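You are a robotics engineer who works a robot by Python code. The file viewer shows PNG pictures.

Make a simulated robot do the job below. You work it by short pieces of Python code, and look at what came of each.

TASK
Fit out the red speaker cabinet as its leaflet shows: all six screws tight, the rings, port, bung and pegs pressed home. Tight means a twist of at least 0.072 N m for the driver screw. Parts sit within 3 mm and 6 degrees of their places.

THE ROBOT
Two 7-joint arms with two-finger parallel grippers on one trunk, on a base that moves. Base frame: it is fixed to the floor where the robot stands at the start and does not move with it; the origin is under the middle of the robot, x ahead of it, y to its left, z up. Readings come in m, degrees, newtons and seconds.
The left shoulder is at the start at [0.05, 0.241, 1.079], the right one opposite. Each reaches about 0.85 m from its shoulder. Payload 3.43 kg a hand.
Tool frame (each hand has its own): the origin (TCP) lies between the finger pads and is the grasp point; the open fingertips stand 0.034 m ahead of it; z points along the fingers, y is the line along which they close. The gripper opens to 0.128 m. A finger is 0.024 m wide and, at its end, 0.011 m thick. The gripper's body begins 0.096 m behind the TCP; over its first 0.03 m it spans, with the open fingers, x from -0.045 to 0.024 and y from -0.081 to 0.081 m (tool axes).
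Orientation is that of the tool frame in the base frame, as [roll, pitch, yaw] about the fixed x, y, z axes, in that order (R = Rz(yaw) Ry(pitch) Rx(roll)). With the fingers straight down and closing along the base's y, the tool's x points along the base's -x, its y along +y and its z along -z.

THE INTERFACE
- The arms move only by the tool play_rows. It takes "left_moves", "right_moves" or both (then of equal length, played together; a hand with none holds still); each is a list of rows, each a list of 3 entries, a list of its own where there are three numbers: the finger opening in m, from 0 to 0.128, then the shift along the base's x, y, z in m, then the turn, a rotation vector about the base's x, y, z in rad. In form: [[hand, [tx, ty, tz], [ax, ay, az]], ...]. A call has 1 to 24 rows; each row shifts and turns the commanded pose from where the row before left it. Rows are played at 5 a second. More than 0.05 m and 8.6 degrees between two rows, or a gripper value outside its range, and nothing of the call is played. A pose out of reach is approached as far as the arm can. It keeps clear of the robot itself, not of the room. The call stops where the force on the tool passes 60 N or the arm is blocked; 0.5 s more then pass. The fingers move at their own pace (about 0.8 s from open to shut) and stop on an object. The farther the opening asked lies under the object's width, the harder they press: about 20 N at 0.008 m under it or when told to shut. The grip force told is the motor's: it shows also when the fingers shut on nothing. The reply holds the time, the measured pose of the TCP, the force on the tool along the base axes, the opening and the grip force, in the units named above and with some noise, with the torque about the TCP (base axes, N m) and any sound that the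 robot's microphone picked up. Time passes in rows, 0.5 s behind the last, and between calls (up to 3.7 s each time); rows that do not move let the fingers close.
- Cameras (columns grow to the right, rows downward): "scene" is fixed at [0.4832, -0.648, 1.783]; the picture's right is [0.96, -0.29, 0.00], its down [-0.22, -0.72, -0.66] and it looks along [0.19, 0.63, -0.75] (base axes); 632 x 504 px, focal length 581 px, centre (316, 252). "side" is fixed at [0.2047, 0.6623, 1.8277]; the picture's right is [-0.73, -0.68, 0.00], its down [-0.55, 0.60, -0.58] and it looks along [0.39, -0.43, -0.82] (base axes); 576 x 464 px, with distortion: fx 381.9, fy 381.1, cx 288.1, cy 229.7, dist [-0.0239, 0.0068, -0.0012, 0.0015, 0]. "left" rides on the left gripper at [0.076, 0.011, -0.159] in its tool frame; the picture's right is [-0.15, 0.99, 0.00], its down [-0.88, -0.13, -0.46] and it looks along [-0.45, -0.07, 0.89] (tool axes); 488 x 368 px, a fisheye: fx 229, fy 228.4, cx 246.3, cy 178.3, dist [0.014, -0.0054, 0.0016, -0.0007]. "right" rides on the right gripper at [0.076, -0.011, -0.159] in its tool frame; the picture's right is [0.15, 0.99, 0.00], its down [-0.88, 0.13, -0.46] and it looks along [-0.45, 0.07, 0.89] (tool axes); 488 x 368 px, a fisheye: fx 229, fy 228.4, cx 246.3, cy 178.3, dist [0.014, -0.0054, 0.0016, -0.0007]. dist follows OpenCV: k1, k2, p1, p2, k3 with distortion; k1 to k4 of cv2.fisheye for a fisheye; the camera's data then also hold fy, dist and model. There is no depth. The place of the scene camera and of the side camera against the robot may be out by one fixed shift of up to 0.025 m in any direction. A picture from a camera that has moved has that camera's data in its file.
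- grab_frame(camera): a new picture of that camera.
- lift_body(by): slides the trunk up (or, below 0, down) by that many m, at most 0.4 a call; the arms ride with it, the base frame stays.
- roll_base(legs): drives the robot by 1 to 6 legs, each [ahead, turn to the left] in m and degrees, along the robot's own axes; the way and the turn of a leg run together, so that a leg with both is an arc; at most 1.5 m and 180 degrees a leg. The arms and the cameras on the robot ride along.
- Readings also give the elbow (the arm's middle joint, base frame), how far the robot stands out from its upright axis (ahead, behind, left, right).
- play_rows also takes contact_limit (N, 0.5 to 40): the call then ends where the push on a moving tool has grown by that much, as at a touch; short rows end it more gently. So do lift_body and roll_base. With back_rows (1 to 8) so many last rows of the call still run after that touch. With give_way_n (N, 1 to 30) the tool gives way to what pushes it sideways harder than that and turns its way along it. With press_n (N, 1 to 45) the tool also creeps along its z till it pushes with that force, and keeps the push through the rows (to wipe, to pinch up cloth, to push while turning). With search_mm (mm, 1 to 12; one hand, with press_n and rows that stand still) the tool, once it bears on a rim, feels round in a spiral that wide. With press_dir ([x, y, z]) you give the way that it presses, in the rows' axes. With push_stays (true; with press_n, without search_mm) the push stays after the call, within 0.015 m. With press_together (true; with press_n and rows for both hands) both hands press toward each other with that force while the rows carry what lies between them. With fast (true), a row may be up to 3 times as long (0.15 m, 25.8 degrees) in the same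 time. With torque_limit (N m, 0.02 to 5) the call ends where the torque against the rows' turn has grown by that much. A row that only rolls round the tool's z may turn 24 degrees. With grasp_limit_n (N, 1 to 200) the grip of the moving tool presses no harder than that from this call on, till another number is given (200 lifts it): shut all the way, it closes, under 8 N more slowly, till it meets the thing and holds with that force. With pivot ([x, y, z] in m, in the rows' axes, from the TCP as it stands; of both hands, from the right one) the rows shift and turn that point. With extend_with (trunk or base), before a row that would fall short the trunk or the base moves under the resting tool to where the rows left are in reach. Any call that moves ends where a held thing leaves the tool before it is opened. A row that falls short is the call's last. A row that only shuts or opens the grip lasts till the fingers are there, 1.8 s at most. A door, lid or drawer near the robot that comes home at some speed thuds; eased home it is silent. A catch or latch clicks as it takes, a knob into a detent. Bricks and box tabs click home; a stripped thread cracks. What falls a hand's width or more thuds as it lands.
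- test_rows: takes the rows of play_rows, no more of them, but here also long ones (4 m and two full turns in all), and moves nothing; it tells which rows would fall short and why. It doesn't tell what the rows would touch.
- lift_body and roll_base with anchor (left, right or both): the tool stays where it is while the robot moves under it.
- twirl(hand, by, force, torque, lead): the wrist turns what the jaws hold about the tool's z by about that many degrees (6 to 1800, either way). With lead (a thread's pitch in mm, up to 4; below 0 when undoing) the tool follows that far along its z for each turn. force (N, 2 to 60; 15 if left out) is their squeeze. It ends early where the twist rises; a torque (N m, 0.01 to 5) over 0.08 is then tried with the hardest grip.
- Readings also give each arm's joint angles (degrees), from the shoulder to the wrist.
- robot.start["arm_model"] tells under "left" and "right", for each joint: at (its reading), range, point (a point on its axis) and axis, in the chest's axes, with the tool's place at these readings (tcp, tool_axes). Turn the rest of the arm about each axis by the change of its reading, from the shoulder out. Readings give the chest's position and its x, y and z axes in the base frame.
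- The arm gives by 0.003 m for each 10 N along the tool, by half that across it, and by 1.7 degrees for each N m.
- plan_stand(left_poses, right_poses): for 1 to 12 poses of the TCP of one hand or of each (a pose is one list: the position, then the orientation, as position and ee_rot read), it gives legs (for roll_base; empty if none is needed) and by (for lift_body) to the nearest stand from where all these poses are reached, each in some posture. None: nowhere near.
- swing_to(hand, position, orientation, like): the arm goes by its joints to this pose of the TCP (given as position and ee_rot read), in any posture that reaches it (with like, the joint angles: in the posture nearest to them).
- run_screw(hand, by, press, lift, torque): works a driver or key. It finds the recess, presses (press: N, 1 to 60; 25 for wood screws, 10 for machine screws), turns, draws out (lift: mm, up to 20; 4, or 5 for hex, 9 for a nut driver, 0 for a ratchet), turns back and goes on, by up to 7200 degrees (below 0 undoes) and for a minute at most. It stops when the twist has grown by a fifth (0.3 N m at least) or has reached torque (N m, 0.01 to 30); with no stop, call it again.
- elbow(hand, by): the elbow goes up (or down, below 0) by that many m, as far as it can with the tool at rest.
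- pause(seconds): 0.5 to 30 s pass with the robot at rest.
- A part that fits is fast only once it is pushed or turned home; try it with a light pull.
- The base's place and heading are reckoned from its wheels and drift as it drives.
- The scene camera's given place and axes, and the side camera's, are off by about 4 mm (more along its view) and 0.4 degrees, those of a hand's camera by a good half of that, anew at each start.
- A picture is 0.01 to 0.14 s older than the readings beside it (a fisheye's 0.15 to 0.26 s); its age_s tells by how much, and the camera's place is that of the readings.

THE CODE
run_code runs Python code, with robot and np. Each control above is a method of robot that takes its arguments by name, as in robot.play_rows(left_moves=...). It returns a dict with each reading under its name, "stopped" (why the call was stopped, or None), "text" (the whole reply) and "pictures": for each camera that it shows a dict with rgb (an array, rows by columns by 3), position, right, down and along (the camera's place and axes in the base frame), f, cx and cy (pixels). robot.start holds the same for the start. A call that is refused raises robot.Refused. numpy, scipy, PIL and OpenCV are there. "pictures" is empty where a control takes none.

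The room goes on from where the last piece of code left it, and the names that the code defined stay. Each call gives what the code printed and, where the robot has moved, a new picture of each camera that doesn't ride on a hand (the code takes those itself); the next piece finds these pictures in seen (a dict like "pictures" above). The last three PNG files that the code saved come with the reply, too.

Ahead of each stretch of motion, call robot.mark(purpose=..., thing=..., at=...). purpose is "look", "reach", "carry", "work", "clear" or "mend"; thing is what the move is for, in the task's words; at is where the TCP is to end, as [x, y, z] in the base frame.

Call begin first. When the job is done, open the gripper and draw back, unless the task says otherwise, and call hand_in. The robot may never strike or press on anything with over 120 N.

Request:
begin()

```text
The code runs in /workdir/runs/start0.
time: 0.0
left_position: [0.2914, 0.2322, 1.1725]
left_ee_rot: [-180.0, 0.1, 180.0]
left_ft_force: [0.6, 0.0, 0.4]
left_moment: [0.0, -0.02, -0.01]
left_opening: 0.128
left_grip_force: 0.0
left_joint angles: [-8.3, 137.2, 52.8, 103.6, -32.8, 105.4, -131.0]
left_elbow: [0.0962, 0.4398, 1.3128]
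right_position: [0.2952, -0.0765, 1.1622]
right_ee_rot: [180.0, 0.0, -180.0]
right_ft_force: [0.3, -0.7, 0.6]
right_moment: [-0.02, 0.01, 0.01]
right_opening: 0.1278
right_grip_force: 0.0
right_joint angles: [126.4, 22.4, -69.6, 96.6, -48.3, 115.2, -89.6]
right_elbow: [0.2837, -0.3423, 1.2573]
trunk travel left (down, up): [-0.25, 0.151]
robot x, y, heading: [0.0028, 0.0011, 0.1]
stands out: [0.354, 0.28, 0.514, 0.407]
chest position: [-0.0005, 0.0003, 1.0781]
chest axes: [[1.0, 0.0, 0.0], [0.0, 1.0, 0.0], [0.0, 0.0, 1.0]]
at 0 s; pictures: scene, side
```

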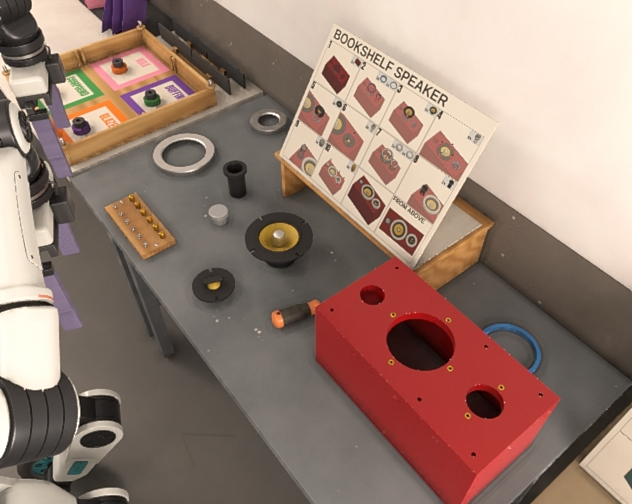

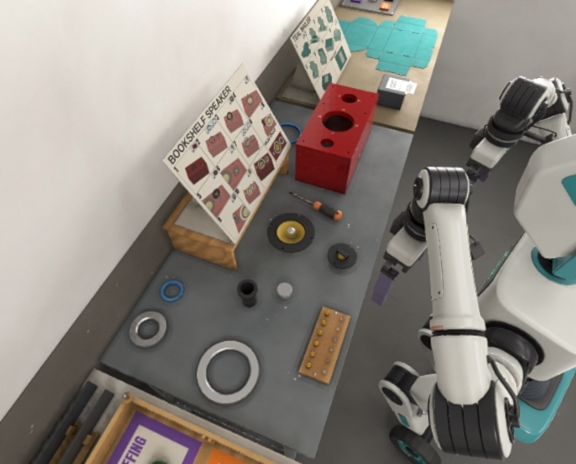

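```python
from PIL import Image
import cv2, json
print(robot.start.keys())
for k,v in robot.start.items():
    if k not in('pictures','text'): print(k, v)
P=robot.start['pictures']
for k in P: print(k,{a:b for a,b in P[k].items() if a!='rgb'})
def crop(rgb,box,s,name):
    im=Image.fromarray(rgb).crop(box); im=im.resize((int(im.width*s),int(im.height*s)),Image.LANCZOS); im.save(name)
crop(P['scene']['rgb'],(270,15,510,275),5,'a.png')
l=robot.grab_frame(camera='left'); r=robot.grab_frame(camera='right')
print(l.keys())
Image.fromarray(np.hstack([l['pictures']['left']['rgb'],r['pictures']['right']['rgb']])).resize((1952,736),Image.LANCZOS).save('b.png')
print({a:b for a,b in l['pictures']['left'].items() if a!='rgb'})
```

```text
dict_keys(['stopped', 'text', 'time', 'left_position', 'left_ee_rot', 'left_ft_force', 'left_moment', 'left_opening', 'left_grip_force', 'left_joint angles', 'left_elbow', 'right_position', 'right_ee_rot', 'right_ft_force', 'right_moment', 'right_opening', 'right_grip_force', 'right_joint angles', 'right_elbow', 'trunk travel left (down, up)', 'robot x, y, heading', 'stands out', 'chest position', 'chest axes', 'pictures', 'arm_model'])
stopped None
time 0.0
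left_position [0.2914, 0.2322, 1.1725]
left_ee_rot [-180.0, 0.1, 180.0]
left_ft_force [0.6, 0.0, 0.4]
left_moment [0.0, -0.02, -0.01]
left_opening 0.128
left_grip_force 0.0
left_joint angles [-8.3, 137.2, 52.8, 103.6, -32.8, 105.4, -131.0]
left_elbow [0.0962, 0.4398, 1.3128]
right_position [0.2952, -0.0765, 1.1622]
right_ee_rot [180.0, 0.0, -180.0]
right_ft_force [0.3, -0.7, 0.6]
right_moment [-0.02, 0.01, 0.01]
right_opening 0.1278
right_grip_force 0.0
right_joint angles [126.4, 22.4, -69.6, 96.6, -48.3, 115.2, -89.6]
right_elbow [0.2837, -0.3423, 1.2573]
trunk travel left (down, up) [-0.25, 0.151]
robot x, y, heading [0.0028, 0.0011, 0.1]
stands out [0.354, 0.28, 0.514, 0.407]
chest position [-0.0005, 0.0003, 1.0781]
chest axes [[1.0, 0.0, 0.0], [0.0, 1.0, 0.0], [0.0, 0.0, 1.0]]
arm_model {'left': {'at': [-8.29, 137.15, 52.82, 103.56, -32.77, 105.44, -130.98], 'range': [[-66.0, 170.0], [-23.0, 147.0], [-147.0, 147.0], [2.0, 144.0], [-164.0, 164.0], [-115.0, 115.0], [-172.0, 172.0]], 'point': [[0.05, 0.1768, 0.0], [0.05, 0.2412, 0.0], [0.0598, 0.3044, 0.0675], [0.0963, 0.4403, 0.2339], [0.1622, 0.3809, 0.2757], [0.2913, 0.2326, 0.33], [0.2913, 0.2326, 0.275]], 'axis': [[0.0, -1.0, 0.0], [0.9895, 0.0, -0.1442], [-0.1058, -0.68, -0.7255], [0.7292, 0.4431, -0.5216], [-0.6325, 0.7273, -0.2664], [0.7546, 0.6562, 0.0001], [-0.0002, 0.0001, 1.0]], 'slides': [False, False, False, False, False, False, False], 'tcp': [0.2913, 0.2325, 0.094], 'tool_axes': [[-1.0, -0.0005, -0.0002], [-0.0005, 1.0, -0.0001], [0.0002, -0.0001, -1.0]]}, 'right': {'at': [126.39, 22.38, -69.59, 96.64, -48.29, 115.16, -89.58], 'range': [[-66.0, 170.0], [-23.0, 147.0], [-147.0, 147.0], [2.0, 144.0], [-164.0, 164.0], [-115.0, 115.0], [-172.0, 172.0]], 'point': [[0.05, -0.1767, 0.0], [0.05, -0.2411, 0.0], [0.1192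, -0.2766, 0.051], [0.2824, -0.3418, 0.1799], [0.2967, -0.2605, 0.2328], [0.2955, -0.076, 0.3197], [0.2955, -0.0759, 0.2647]], 'axis': [[0.0, -1.0, 0.0], [0.5933, 0.0, -0.805], [0.7443, -0.3807, 0.5486], [-0.6629, -0.3224, 0.6757], [-0.0062, 0.9048, 0.4257], [-1.0, -0.007, 0.0002], [-0.0002, 0.0006, -1.0]], 'slides': [False, False, False, False, False, False, False], 'tcp': [0.2954, -0.0758, 0.0837], 'tool_axes': [[-1.0, 0.0004, 0.0002], [0.0004, 1.0, 0.0006], [-0.0002, 0.0006, -1.0]]}}
scene {'position': array([ 0.4832, -0.648 ,  1.783 ]), 'right': array([ 0.9576, -0.2879,  0.    ]), 'down': array([-0.2161, -0.7188, -0.6608]), 'along': array([ 0.1903,  0.6328, -0.7506]), 'f': 581.0, 'cx': 316.0, 'cy': 252.0, 'age_s': 0.065}
right {'position': array([ 0.2187, -0.0871,  1.3222]), 'right': array([-1.462e-01,  9.893e-01,  4.000e-04]), 'down': array([0.8809, 0.1299, 0.4552]), 'along': array([ 0.4503,  0.0669, -0.8904]), 'f': 229.0, 'cx': 246.3, 'cy': 178.3, 'fy': 228.4, 'dist': array([ 0.014 , -0.0054,  0.0016, -0.0007]), 'model': 'fisheye', 'age_s': 0.206}
left {'position': array([0.2168, 0.2437, 1.3329]), 'right': array([ 0.1466,  0.9892, -0.0012]), 'down': array([ 0.8808, -0.13  ,  0.4553]), 'along': array([ 0.4502, -0.0679, -0.8903]), 'f': 229.0, 'cx': 246.3, 'cy': 178.3, 'fy': 228.4, 'dist': array([ 0.014 , -0.0054,  0.0016, -0.0007]), 'model': 'fisheye', 'age_s': 0.182}
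side {'position': array([0.2047, 0.6623, 1.8277]), 'right': array([-0.7343, -0.6788,  0.    ]), 'down': array([-0.5534,  0.5987, -0.579 ]), 'along': array([ 0.393 , -0.4252, -0.8153]), 'f': 381.9, 'cx': 288.1, 'cy': 229.7, 'fy': 381.1, 'dist': array([-0.0239,  0.0068, -0.0012,  0.0015,  0.    ]), 'model': 'radial', 'age_s': 0.073}
dict_keys(['stopped', 'text', 'taken', 'pictures'])
{'position': array([0.2168, 0.2437, 1.3329]), 'right': array([ 0.1466,  0.9892, -0.0012]), 'down': array([ 0.8808, -0.13  ,  0.4553]), 'along': array([ 0.4502, -0.0679, -0.8903]), 'f': 229.0, 'cx': 246.3, 'cy': 178.3, 'fy': 228.4, 'dist': array([ 0.014 , -0.0054,  0.0016, -0.0007]), 'model': 'fisheye', 'age_s': 0.182}
at 0 s; pictures: a.png, b.png
```

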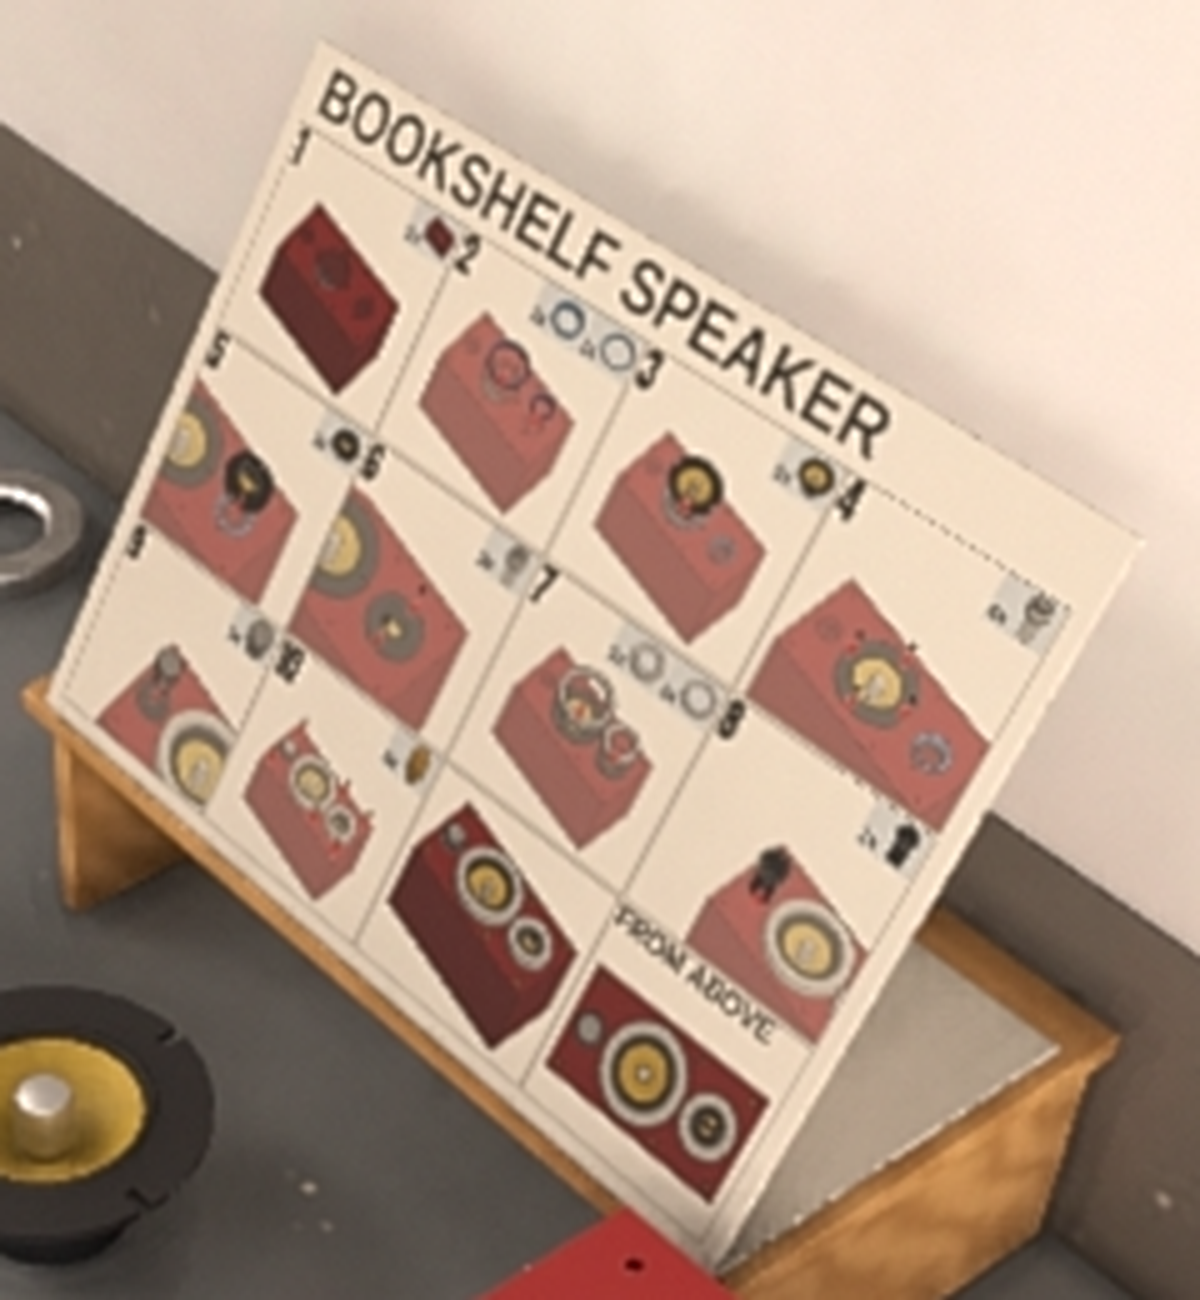

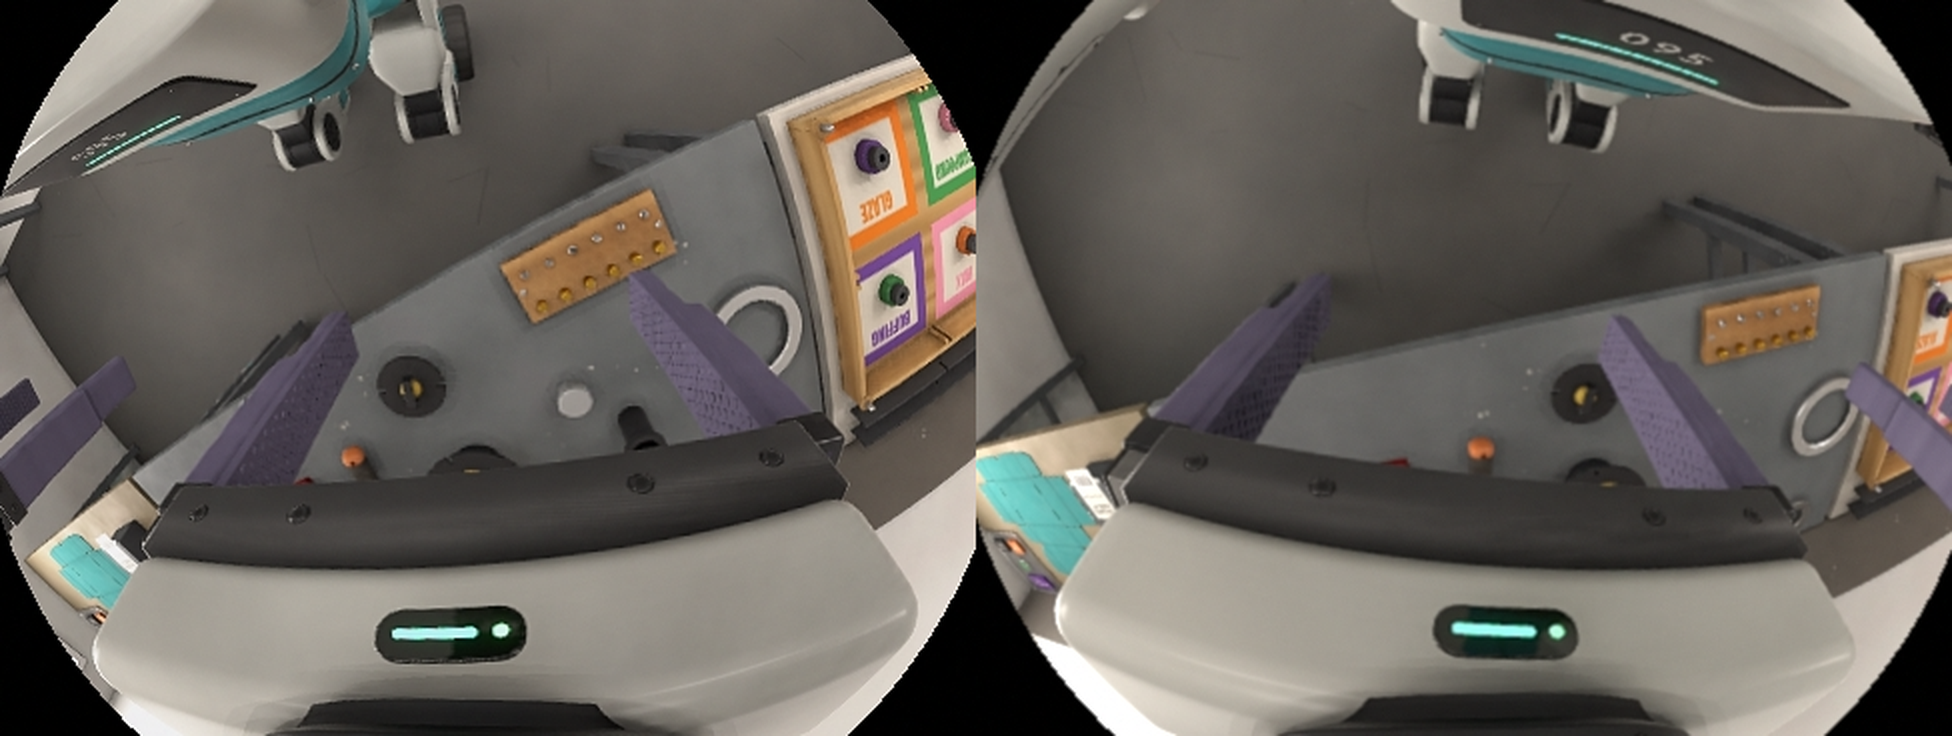

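```python
def avg(cam,n=8):
    fr=[robot.grab_frame(camera=cam)['pictures'][cam] for i in range(n)]
    d=dict(fr[-1]); d['rgb']=np.clip(np.mean([f['rgb'].astype(float) for f in fr],0)+.5,0,255).astype(np.uint8)
    return d
S0=avg('scene',12); D0=avg('side',12); L0=avg('left',6); R0=avg('right',6)
crop(S0['rgb'],(90,100,340,340),5,'a.png')
crop(S0['rgb'],(300,250,570,504),5,'b.png')
crop(D0['rgb'],(110,170,370,420),5,'c.png')
```

```text
at 0 s; pictures: a.png, b.png, c.png
```

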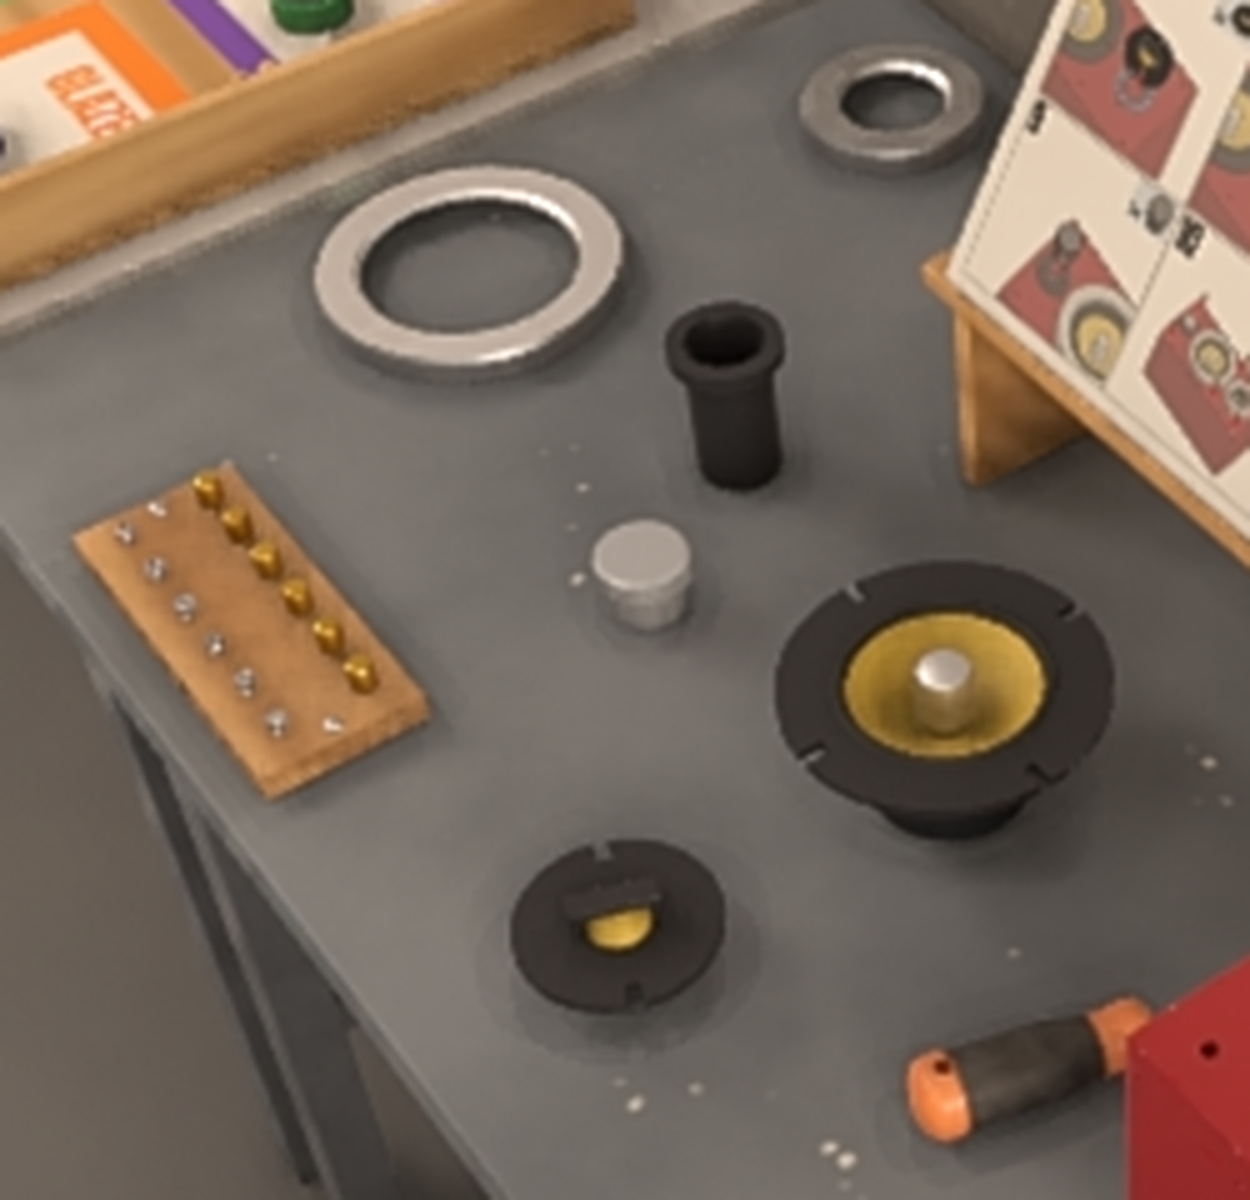

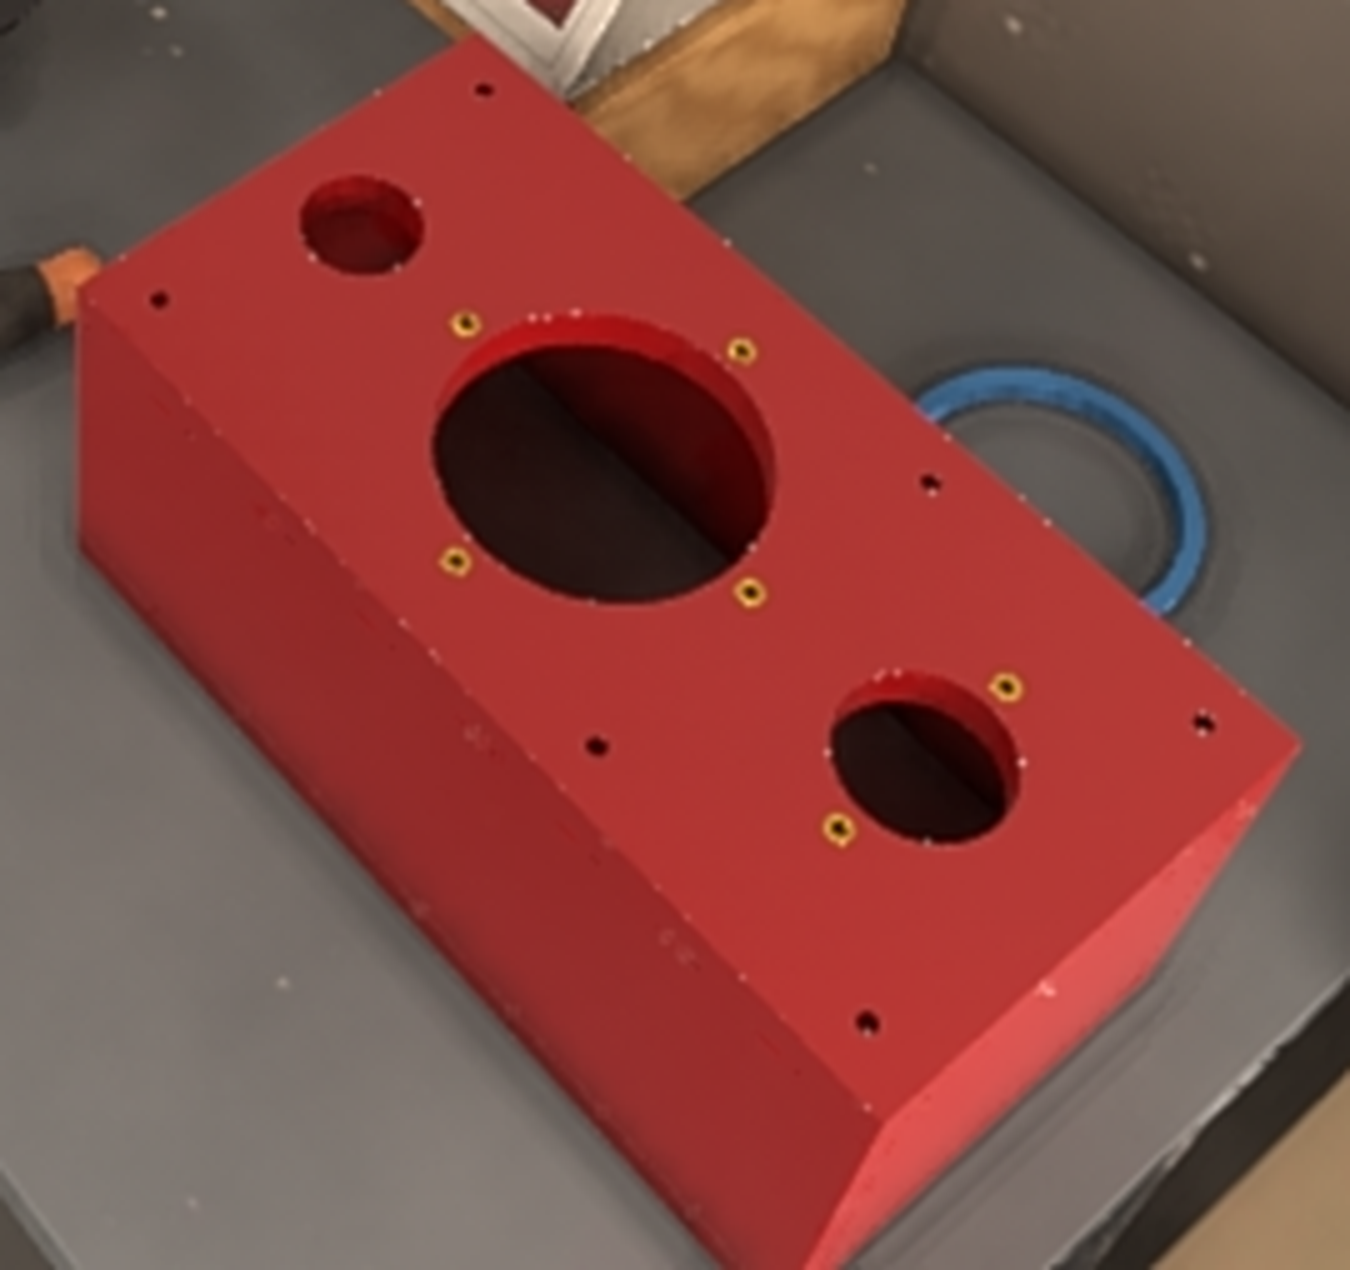

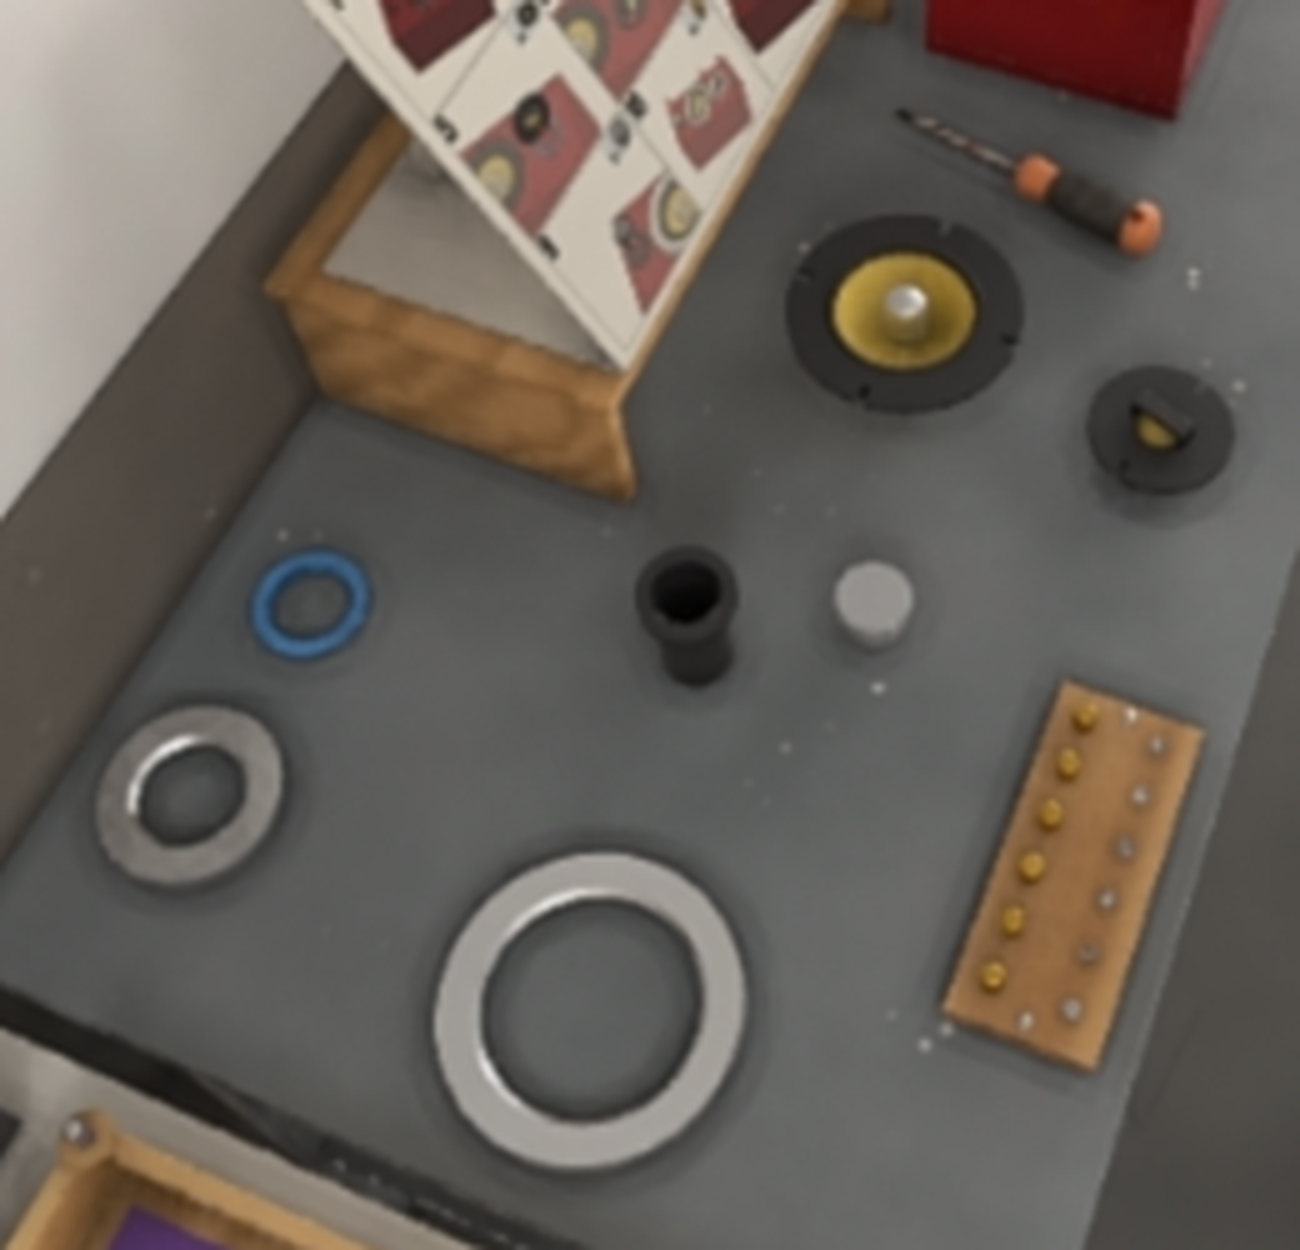

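```python
def rect(rgb,pts,W,H,name):
    M=cv2.getPerspectiveTransform(np.float32(pts),np.float32([[0,0],[W,0],[W,H],[0,H]]))
    im=cv2.warpPerspective(rgb,M,(W,H),flags=cv2.INTER_LANCZOS4); Image.fromarray(im).save(name)
rect(S0['rgb'],[(270+320/5,15+40/5),(270+1145/5,15+535/5),(270+720/5,15+1280/5),(270+45/5,15+705/5)],1600,1300,'a.png')
crop(D0['rgb'],(155,55,295,255),7,'b.png')
crop(D0['rgb'],(260,60,430,240),7,'c.png')
```

```text
at 0 s; pictures: a.png, b.png, c.png
```

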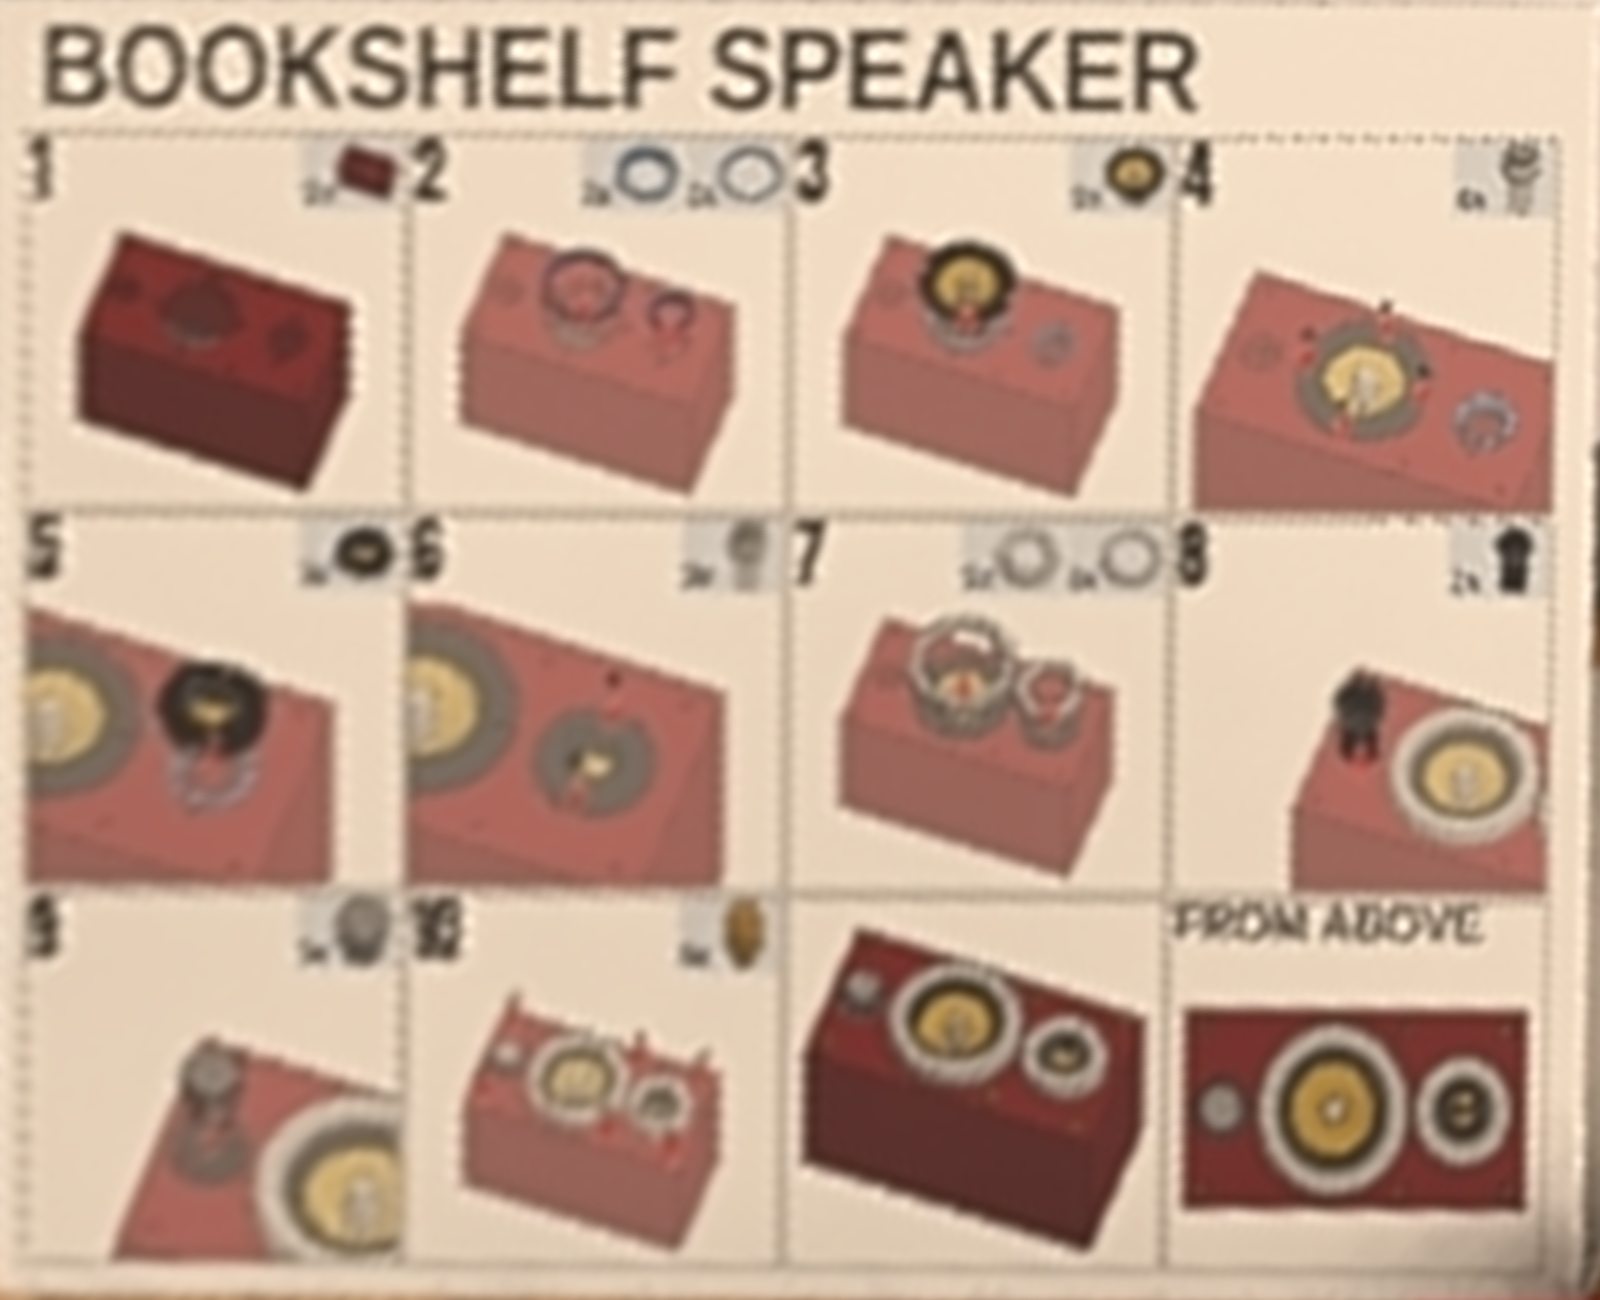

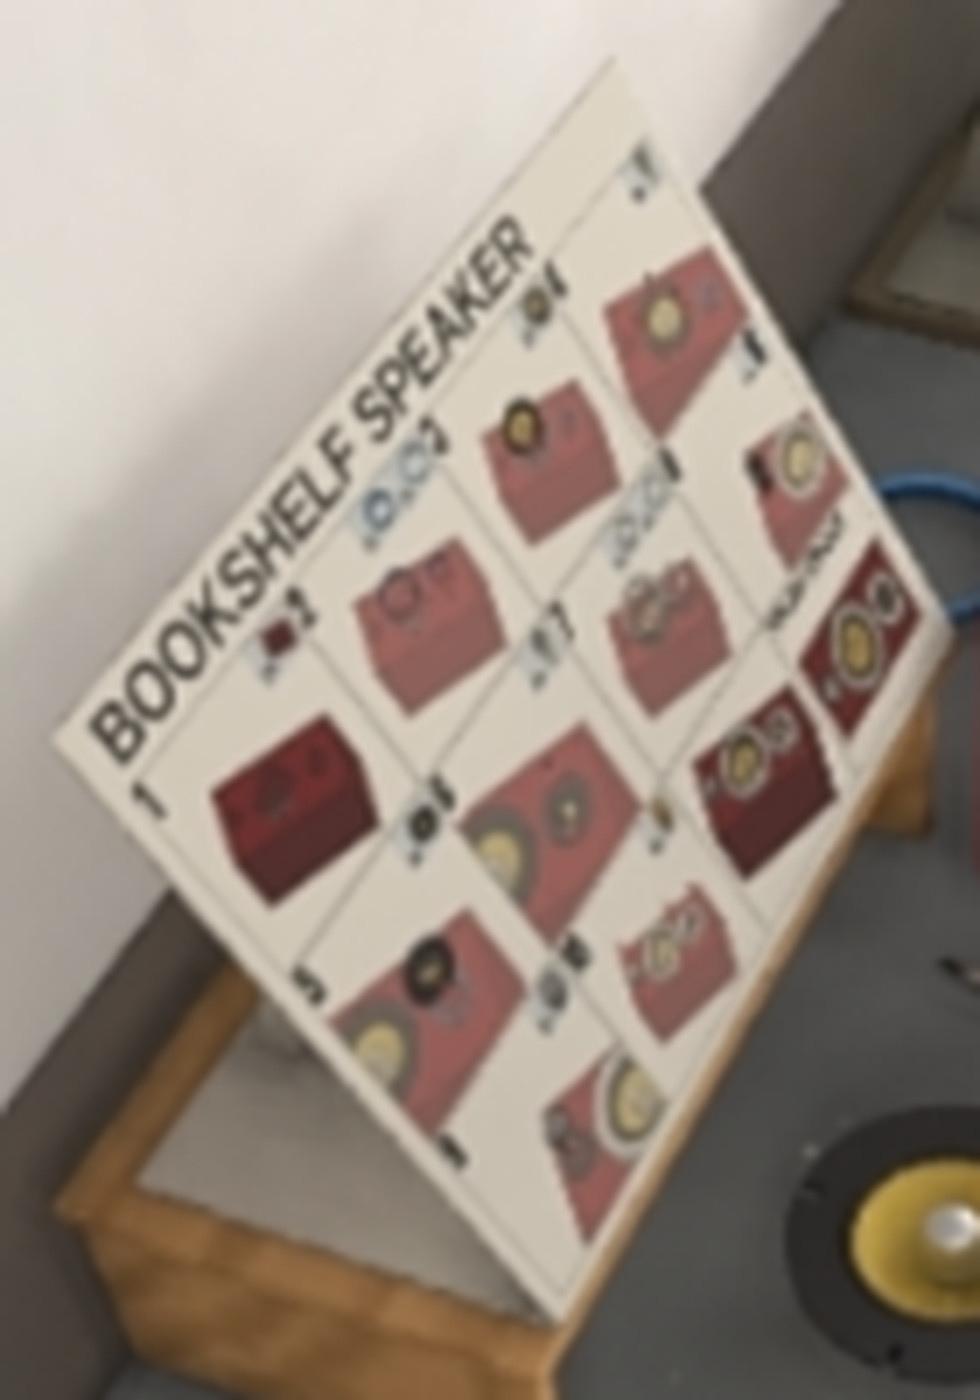

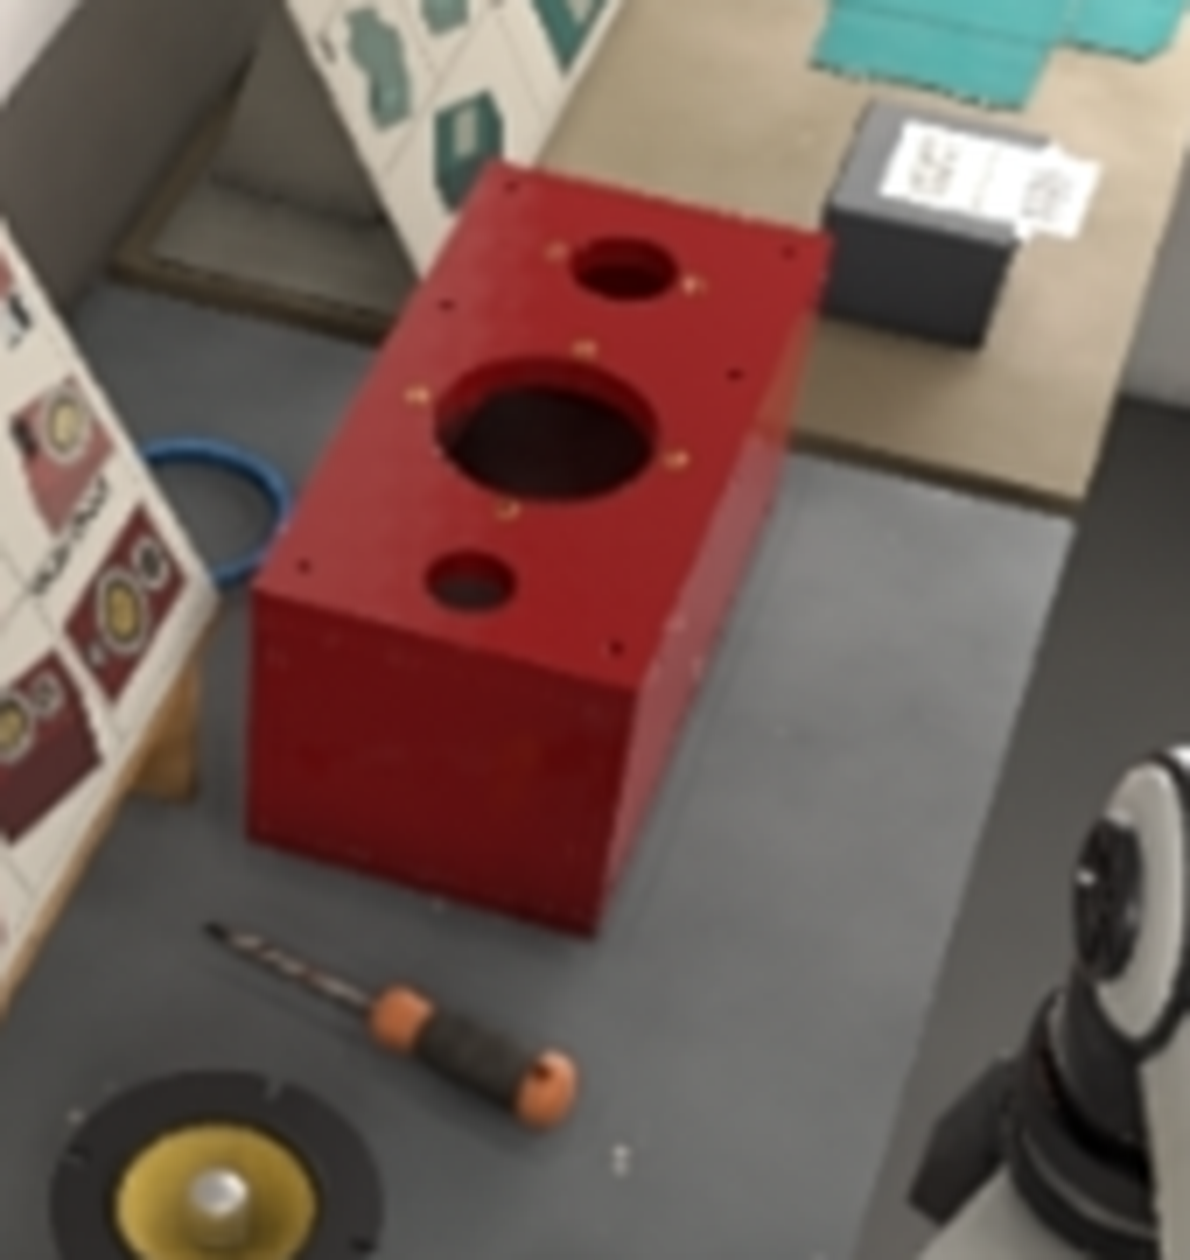

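```python
from scipy.spatial.transform import Rotation as Rot
from scipy.optimize import least_squares
np.set_printoptions(precision=4,suppress=True,linewidth=150)
def camR(c):
    M=np.array([c['right'],c['down'],c['along']],float).T
    u,s,vt=np.linalg.svd(M); return u@vt
def proj(c,X):
    X=np.atleast_2d(np.array(X,float)); p=(X-c['position'])@camR(c)
    m=c.get('model'); fx=c['f']; fy=c.get('fy',fx)
    if m=='fisheye':
        r=np.hypot(p[:,0],p[:,1]); th=np.arctan2(r,p[:,2]); k=c['dist']
        td=th*(1+k[0]*th**2+k[1]*th**4+k[2]*th**6+k[3]*th**8); s=td/np.maximum(r,1e-12)
        x=p[:,0]*s;y=p[:,1]*s
    else:
        x=p[:,0]/p[:,2];y=p[:,1]/p[:,2]
        if m=='radial':
            k1,k2,p1,p2,k3=c['dist']; r2=x*x+y*y; f=1+k1*r2+k2*r2**2+k3*r2**3
            x,y=x*f+2*p1*x*y+p2*(r2+2*x*x), y*f+p1*(r2+2*y*y)+2*p2*x*y
    return np.c_[fx*x+c['cx'],fy*y+c['cy']]
def ray(c,uv):
    uv=np.atleast_2d(np.array(uv,float)); fx=c['f']; fy=c.get('fy',fx); m=c.get('model')
    x=(uv[:,0]-c['cx'])/fx; y=(uv[:,1]-c['cy'])/fy
    if m=='fisheye':
        td=np.hypot(x,y); th=td.copy(); k=c['dist']
        for i in range(20): th=td/(1+k[0]*th**2+k[1]*th**4+k[2]*th**6+k[3]*th**8)
        s=np.sin(th)/np.maximum(td,1e-12); d=np.c_[x*s,y*s,np.cos(th)]
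    else:
        if m=='radial':
            k1,k2,p1,p2,k3=c['dist']; x0,y0=x.copy(),y.copy()
            for i in range(20):
                r2=x*x+y*y; f=1+k1*r2+k2*r2**2+k3*r2**3
                x,y=(x0-2*p1*x*y-p2*(r2+2*x*x))/f,(y0-p1*(r2+2*y*y)-2*p2*x*y)/f
        d=np.c_[x,y,np.ones_like(x)]
    d=d@camR(c).T; return d/np.linalg.norm(d,axis=1,keepdims=True)
def onz(c,uv,z):
    d=ray(c,uv); t=(z-c['position'][2])/d[:,2]; return c['position']+d*t[:,None]
def tri(obs):
    A=np.zeros((3,3));b=np.zeros(3)
    for c,uv in obs:
        d=ray(c,uv)[0]; M=np.eye(3)-np.outer(d,d); A+=M; b+=M@c['position']
    X=np.linalg.solve(A,b)
    return X,[np.round(proj(c,X)[0]-uv,1) for c,uv in obs]
# pixel index convention: crop px -> index
def cp(box,s,u,v): return np.array([box[0]+u/s-.5,box[1]+v/s-.5])
sa=lambda u,v:cp((90,100),5,u,v); sb=lambda u,v:cp((300,250),5,u,v)
da=lambda u,v:cp((110,170),5,u,v); dc=lambda u,v:cp((260,60),7,u,v)
pairs={'peg_h1':(sb(159,299),dc(616,648)),'peg_h2':(sb(484,90),dc(303,566)),'peg_h3':(sb(597,746),dc(735,374)),'peg_h4':(sb(930,482),dc(446,304)),'peg_h5':(sb(867,1021),dc(788,252)),'peg_h6':(sb(1203,722),dc(512,187)),
'w_n':(sb(455,561),dc(677,460)),'w_l':(sb(465,323),dc(507,511)),'w_f':(sb(741,351),dc(417,395)),'w_r':(sb(750,592),dc(585,348)),'t_n':(sb(838,828),dc(690,286)),'t_f':(sb(1006,687),dc(556,251)),
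'cab_bot':(sb(80,548),dc(596,937)),'cab_top':(sb(80,290),dc(637,688)),
'wplug':(sa(942,668),da(905,299)),'bung':(sa(641,555),da(874,598)),'port':(sa(725,341),da(686,591)),'ringL':(sa(469,265),da(590,1008)),'ringS':(sa(892,101),da(189,793)),
'sc1':(sa(276,720),da(1157,745)),'sc6':(sa(125,532),da(1071,1009)),'pg1':(sa(360,668),da(1086,714)),'pg6':(sa(206,484),da(993,973)),
'spk':(sa(577,579),da(879,688)),'spk2':(sa(583,487),da(785,747)),'sdhole':(sa(941,1066),dc(543,1072)),'tw':(sa(618,925),da(1161,428)),
'blk1':(sa(75,538),da(1095,1069)),'blk2':(sa(228,463),da(945,1010)),'blk3':(sa(425,697),da(1066,682)),'blk4':(sa(262,782),da(1203,733))}
for k,(a,b) in pairs.items():
    X,e=tri([(S0,a),(D0,b)]); print(k,X,e)
crop(L0['rgb'],(150,70,420,250),6,'a.png'); crop(R0['rgb'],(200,120,470,260),6,'b.png')
```

```text
peg_h1 [ 0.6703 -0.1144  0.9979] [array([ 0.1, -0.1]), array([0.1, 0.1])]
peg_h2 [ 0.8082 -0.0606  0.9972] [array([ 0.4, -0.3]), array([0.2, 0.2])]
peg_h3 [ 0.7447 -0.3057  0.9988] [array([ 0.3, -0.2]), array([0.1, 0.1])]
peg_h4 [ 0.882  -0.2519  0.999 ] [array([ 0.6, -0.5]), array([0.2, 0.2])]
peg_h5 [ 0.7828 -0.4034  0.9989] [array([ 0.3, -0.2]), array([0.1, 0.1])]
peg_h6 [ 0.9196 -0.3503  0.9996] [array([ 0.5, -0.4]), array([0.2, 0.2])]
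w_n [ 0.7274 -0.2355  0.9983] [array([ 0.1, -0.1]), array([0., 0.])]
w_l [ 0.7637 -0.1527  0.9981] [array([ 0.1, -0.1]), array([0., 0.])]
w_f [ 0.8472 -0.1885  0.9981] [array([ 0.7, -0.5]), array([0.3, 0.3])]
w_r [ 0.8102 -0.2716  0.9989] [array([ 0.4, -0.3]), array([0.2, 0.1])]
t_n [ 0.8026 -0.3486  0.9972] [array([ 0.8, -0.6]), array([0.3, 0.3])]
t_f [ 0.8693 -0.3232  0.9993] [array([ 0.3, -0.3]), array([0.1, 0.1])]
cab_bot [ 0.6466 -0.1018  0.8311] [array([ 0., -0.]), array([0., 0.])]
cab_top [ 0.6477 -0.1018  0.9964] [array([ 0.7, -0.4]), array([0.4, 0.3])]
wplug [0.6474 0.1717 0.8983] [array([ 0.4, -0.3]), array([0.3, 0.2])]
bung [0.5406 0.3147 0.859 ] [array([-0.,  0.]), array([-0., -0.])]
port [0.6011 0.3963 0.904 ] [array([ 0.2, -0.2]), array([0.2, 0.1])]
ringL [0.4963 0.5725 0.8364] [array([ 0.1, -0.1]), array([0.1, 0.1])]
ringS [0.737  0.6442 0.8387] [array([ 0.5, -0.4]), array([0.5, 0.4])]
sc1 [0.3714 0.2712 0.8479] [array([ 0.2, -0.1]), array([0.1, 0.1])]
sc6 [0.3164 0.4103 0.8475] [array([ 0.1, -0.1]), array([0.1, 0.1])]
pg1 [0.4101 0.2858 0.8539] [array([ 0., -0.]), array([0., 0.])]
pg6 [0.3558 0.4249 0.8539] [array([ 0.1, -0. ]), array([0.1, 0.1])]
spk [0.5114 0.342  0.826 ] [array([ 0.1, -0. ]), array([0., 0.])]
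spk2 [0.525  0.403  0.8262] [array([ 0.2, -0.1]), array([0.2, 0.1])]
sdhole [0.6012 0.0015 0.86  ] [array([ 0.1, -0.1]), array([0.1, 0. ])]
tw [0.4936 0.1131 0.8518] [array([ 0.1, -0.1]), array([0.1, 0. ])]
blk1 [0.2912 0.4226 0.8386] [array([-0.3,  0.1]), array([-0.3, -0.2])]
blk2 [0.3644 0.452  0.8404] [array([-0.2,  0.1]), array([-0.2, -0.1])]
blk3 [0.4339 0.2734 0.8402] [array([-0.2,  0.1]), array([-0.2, -0.1])]
blk4 [0.3598 0.2452 0.8387] [array([-0.3,  0.1]), array([-0.2, -0.1])]
at 0 s; pictures: a.png, b.png
```

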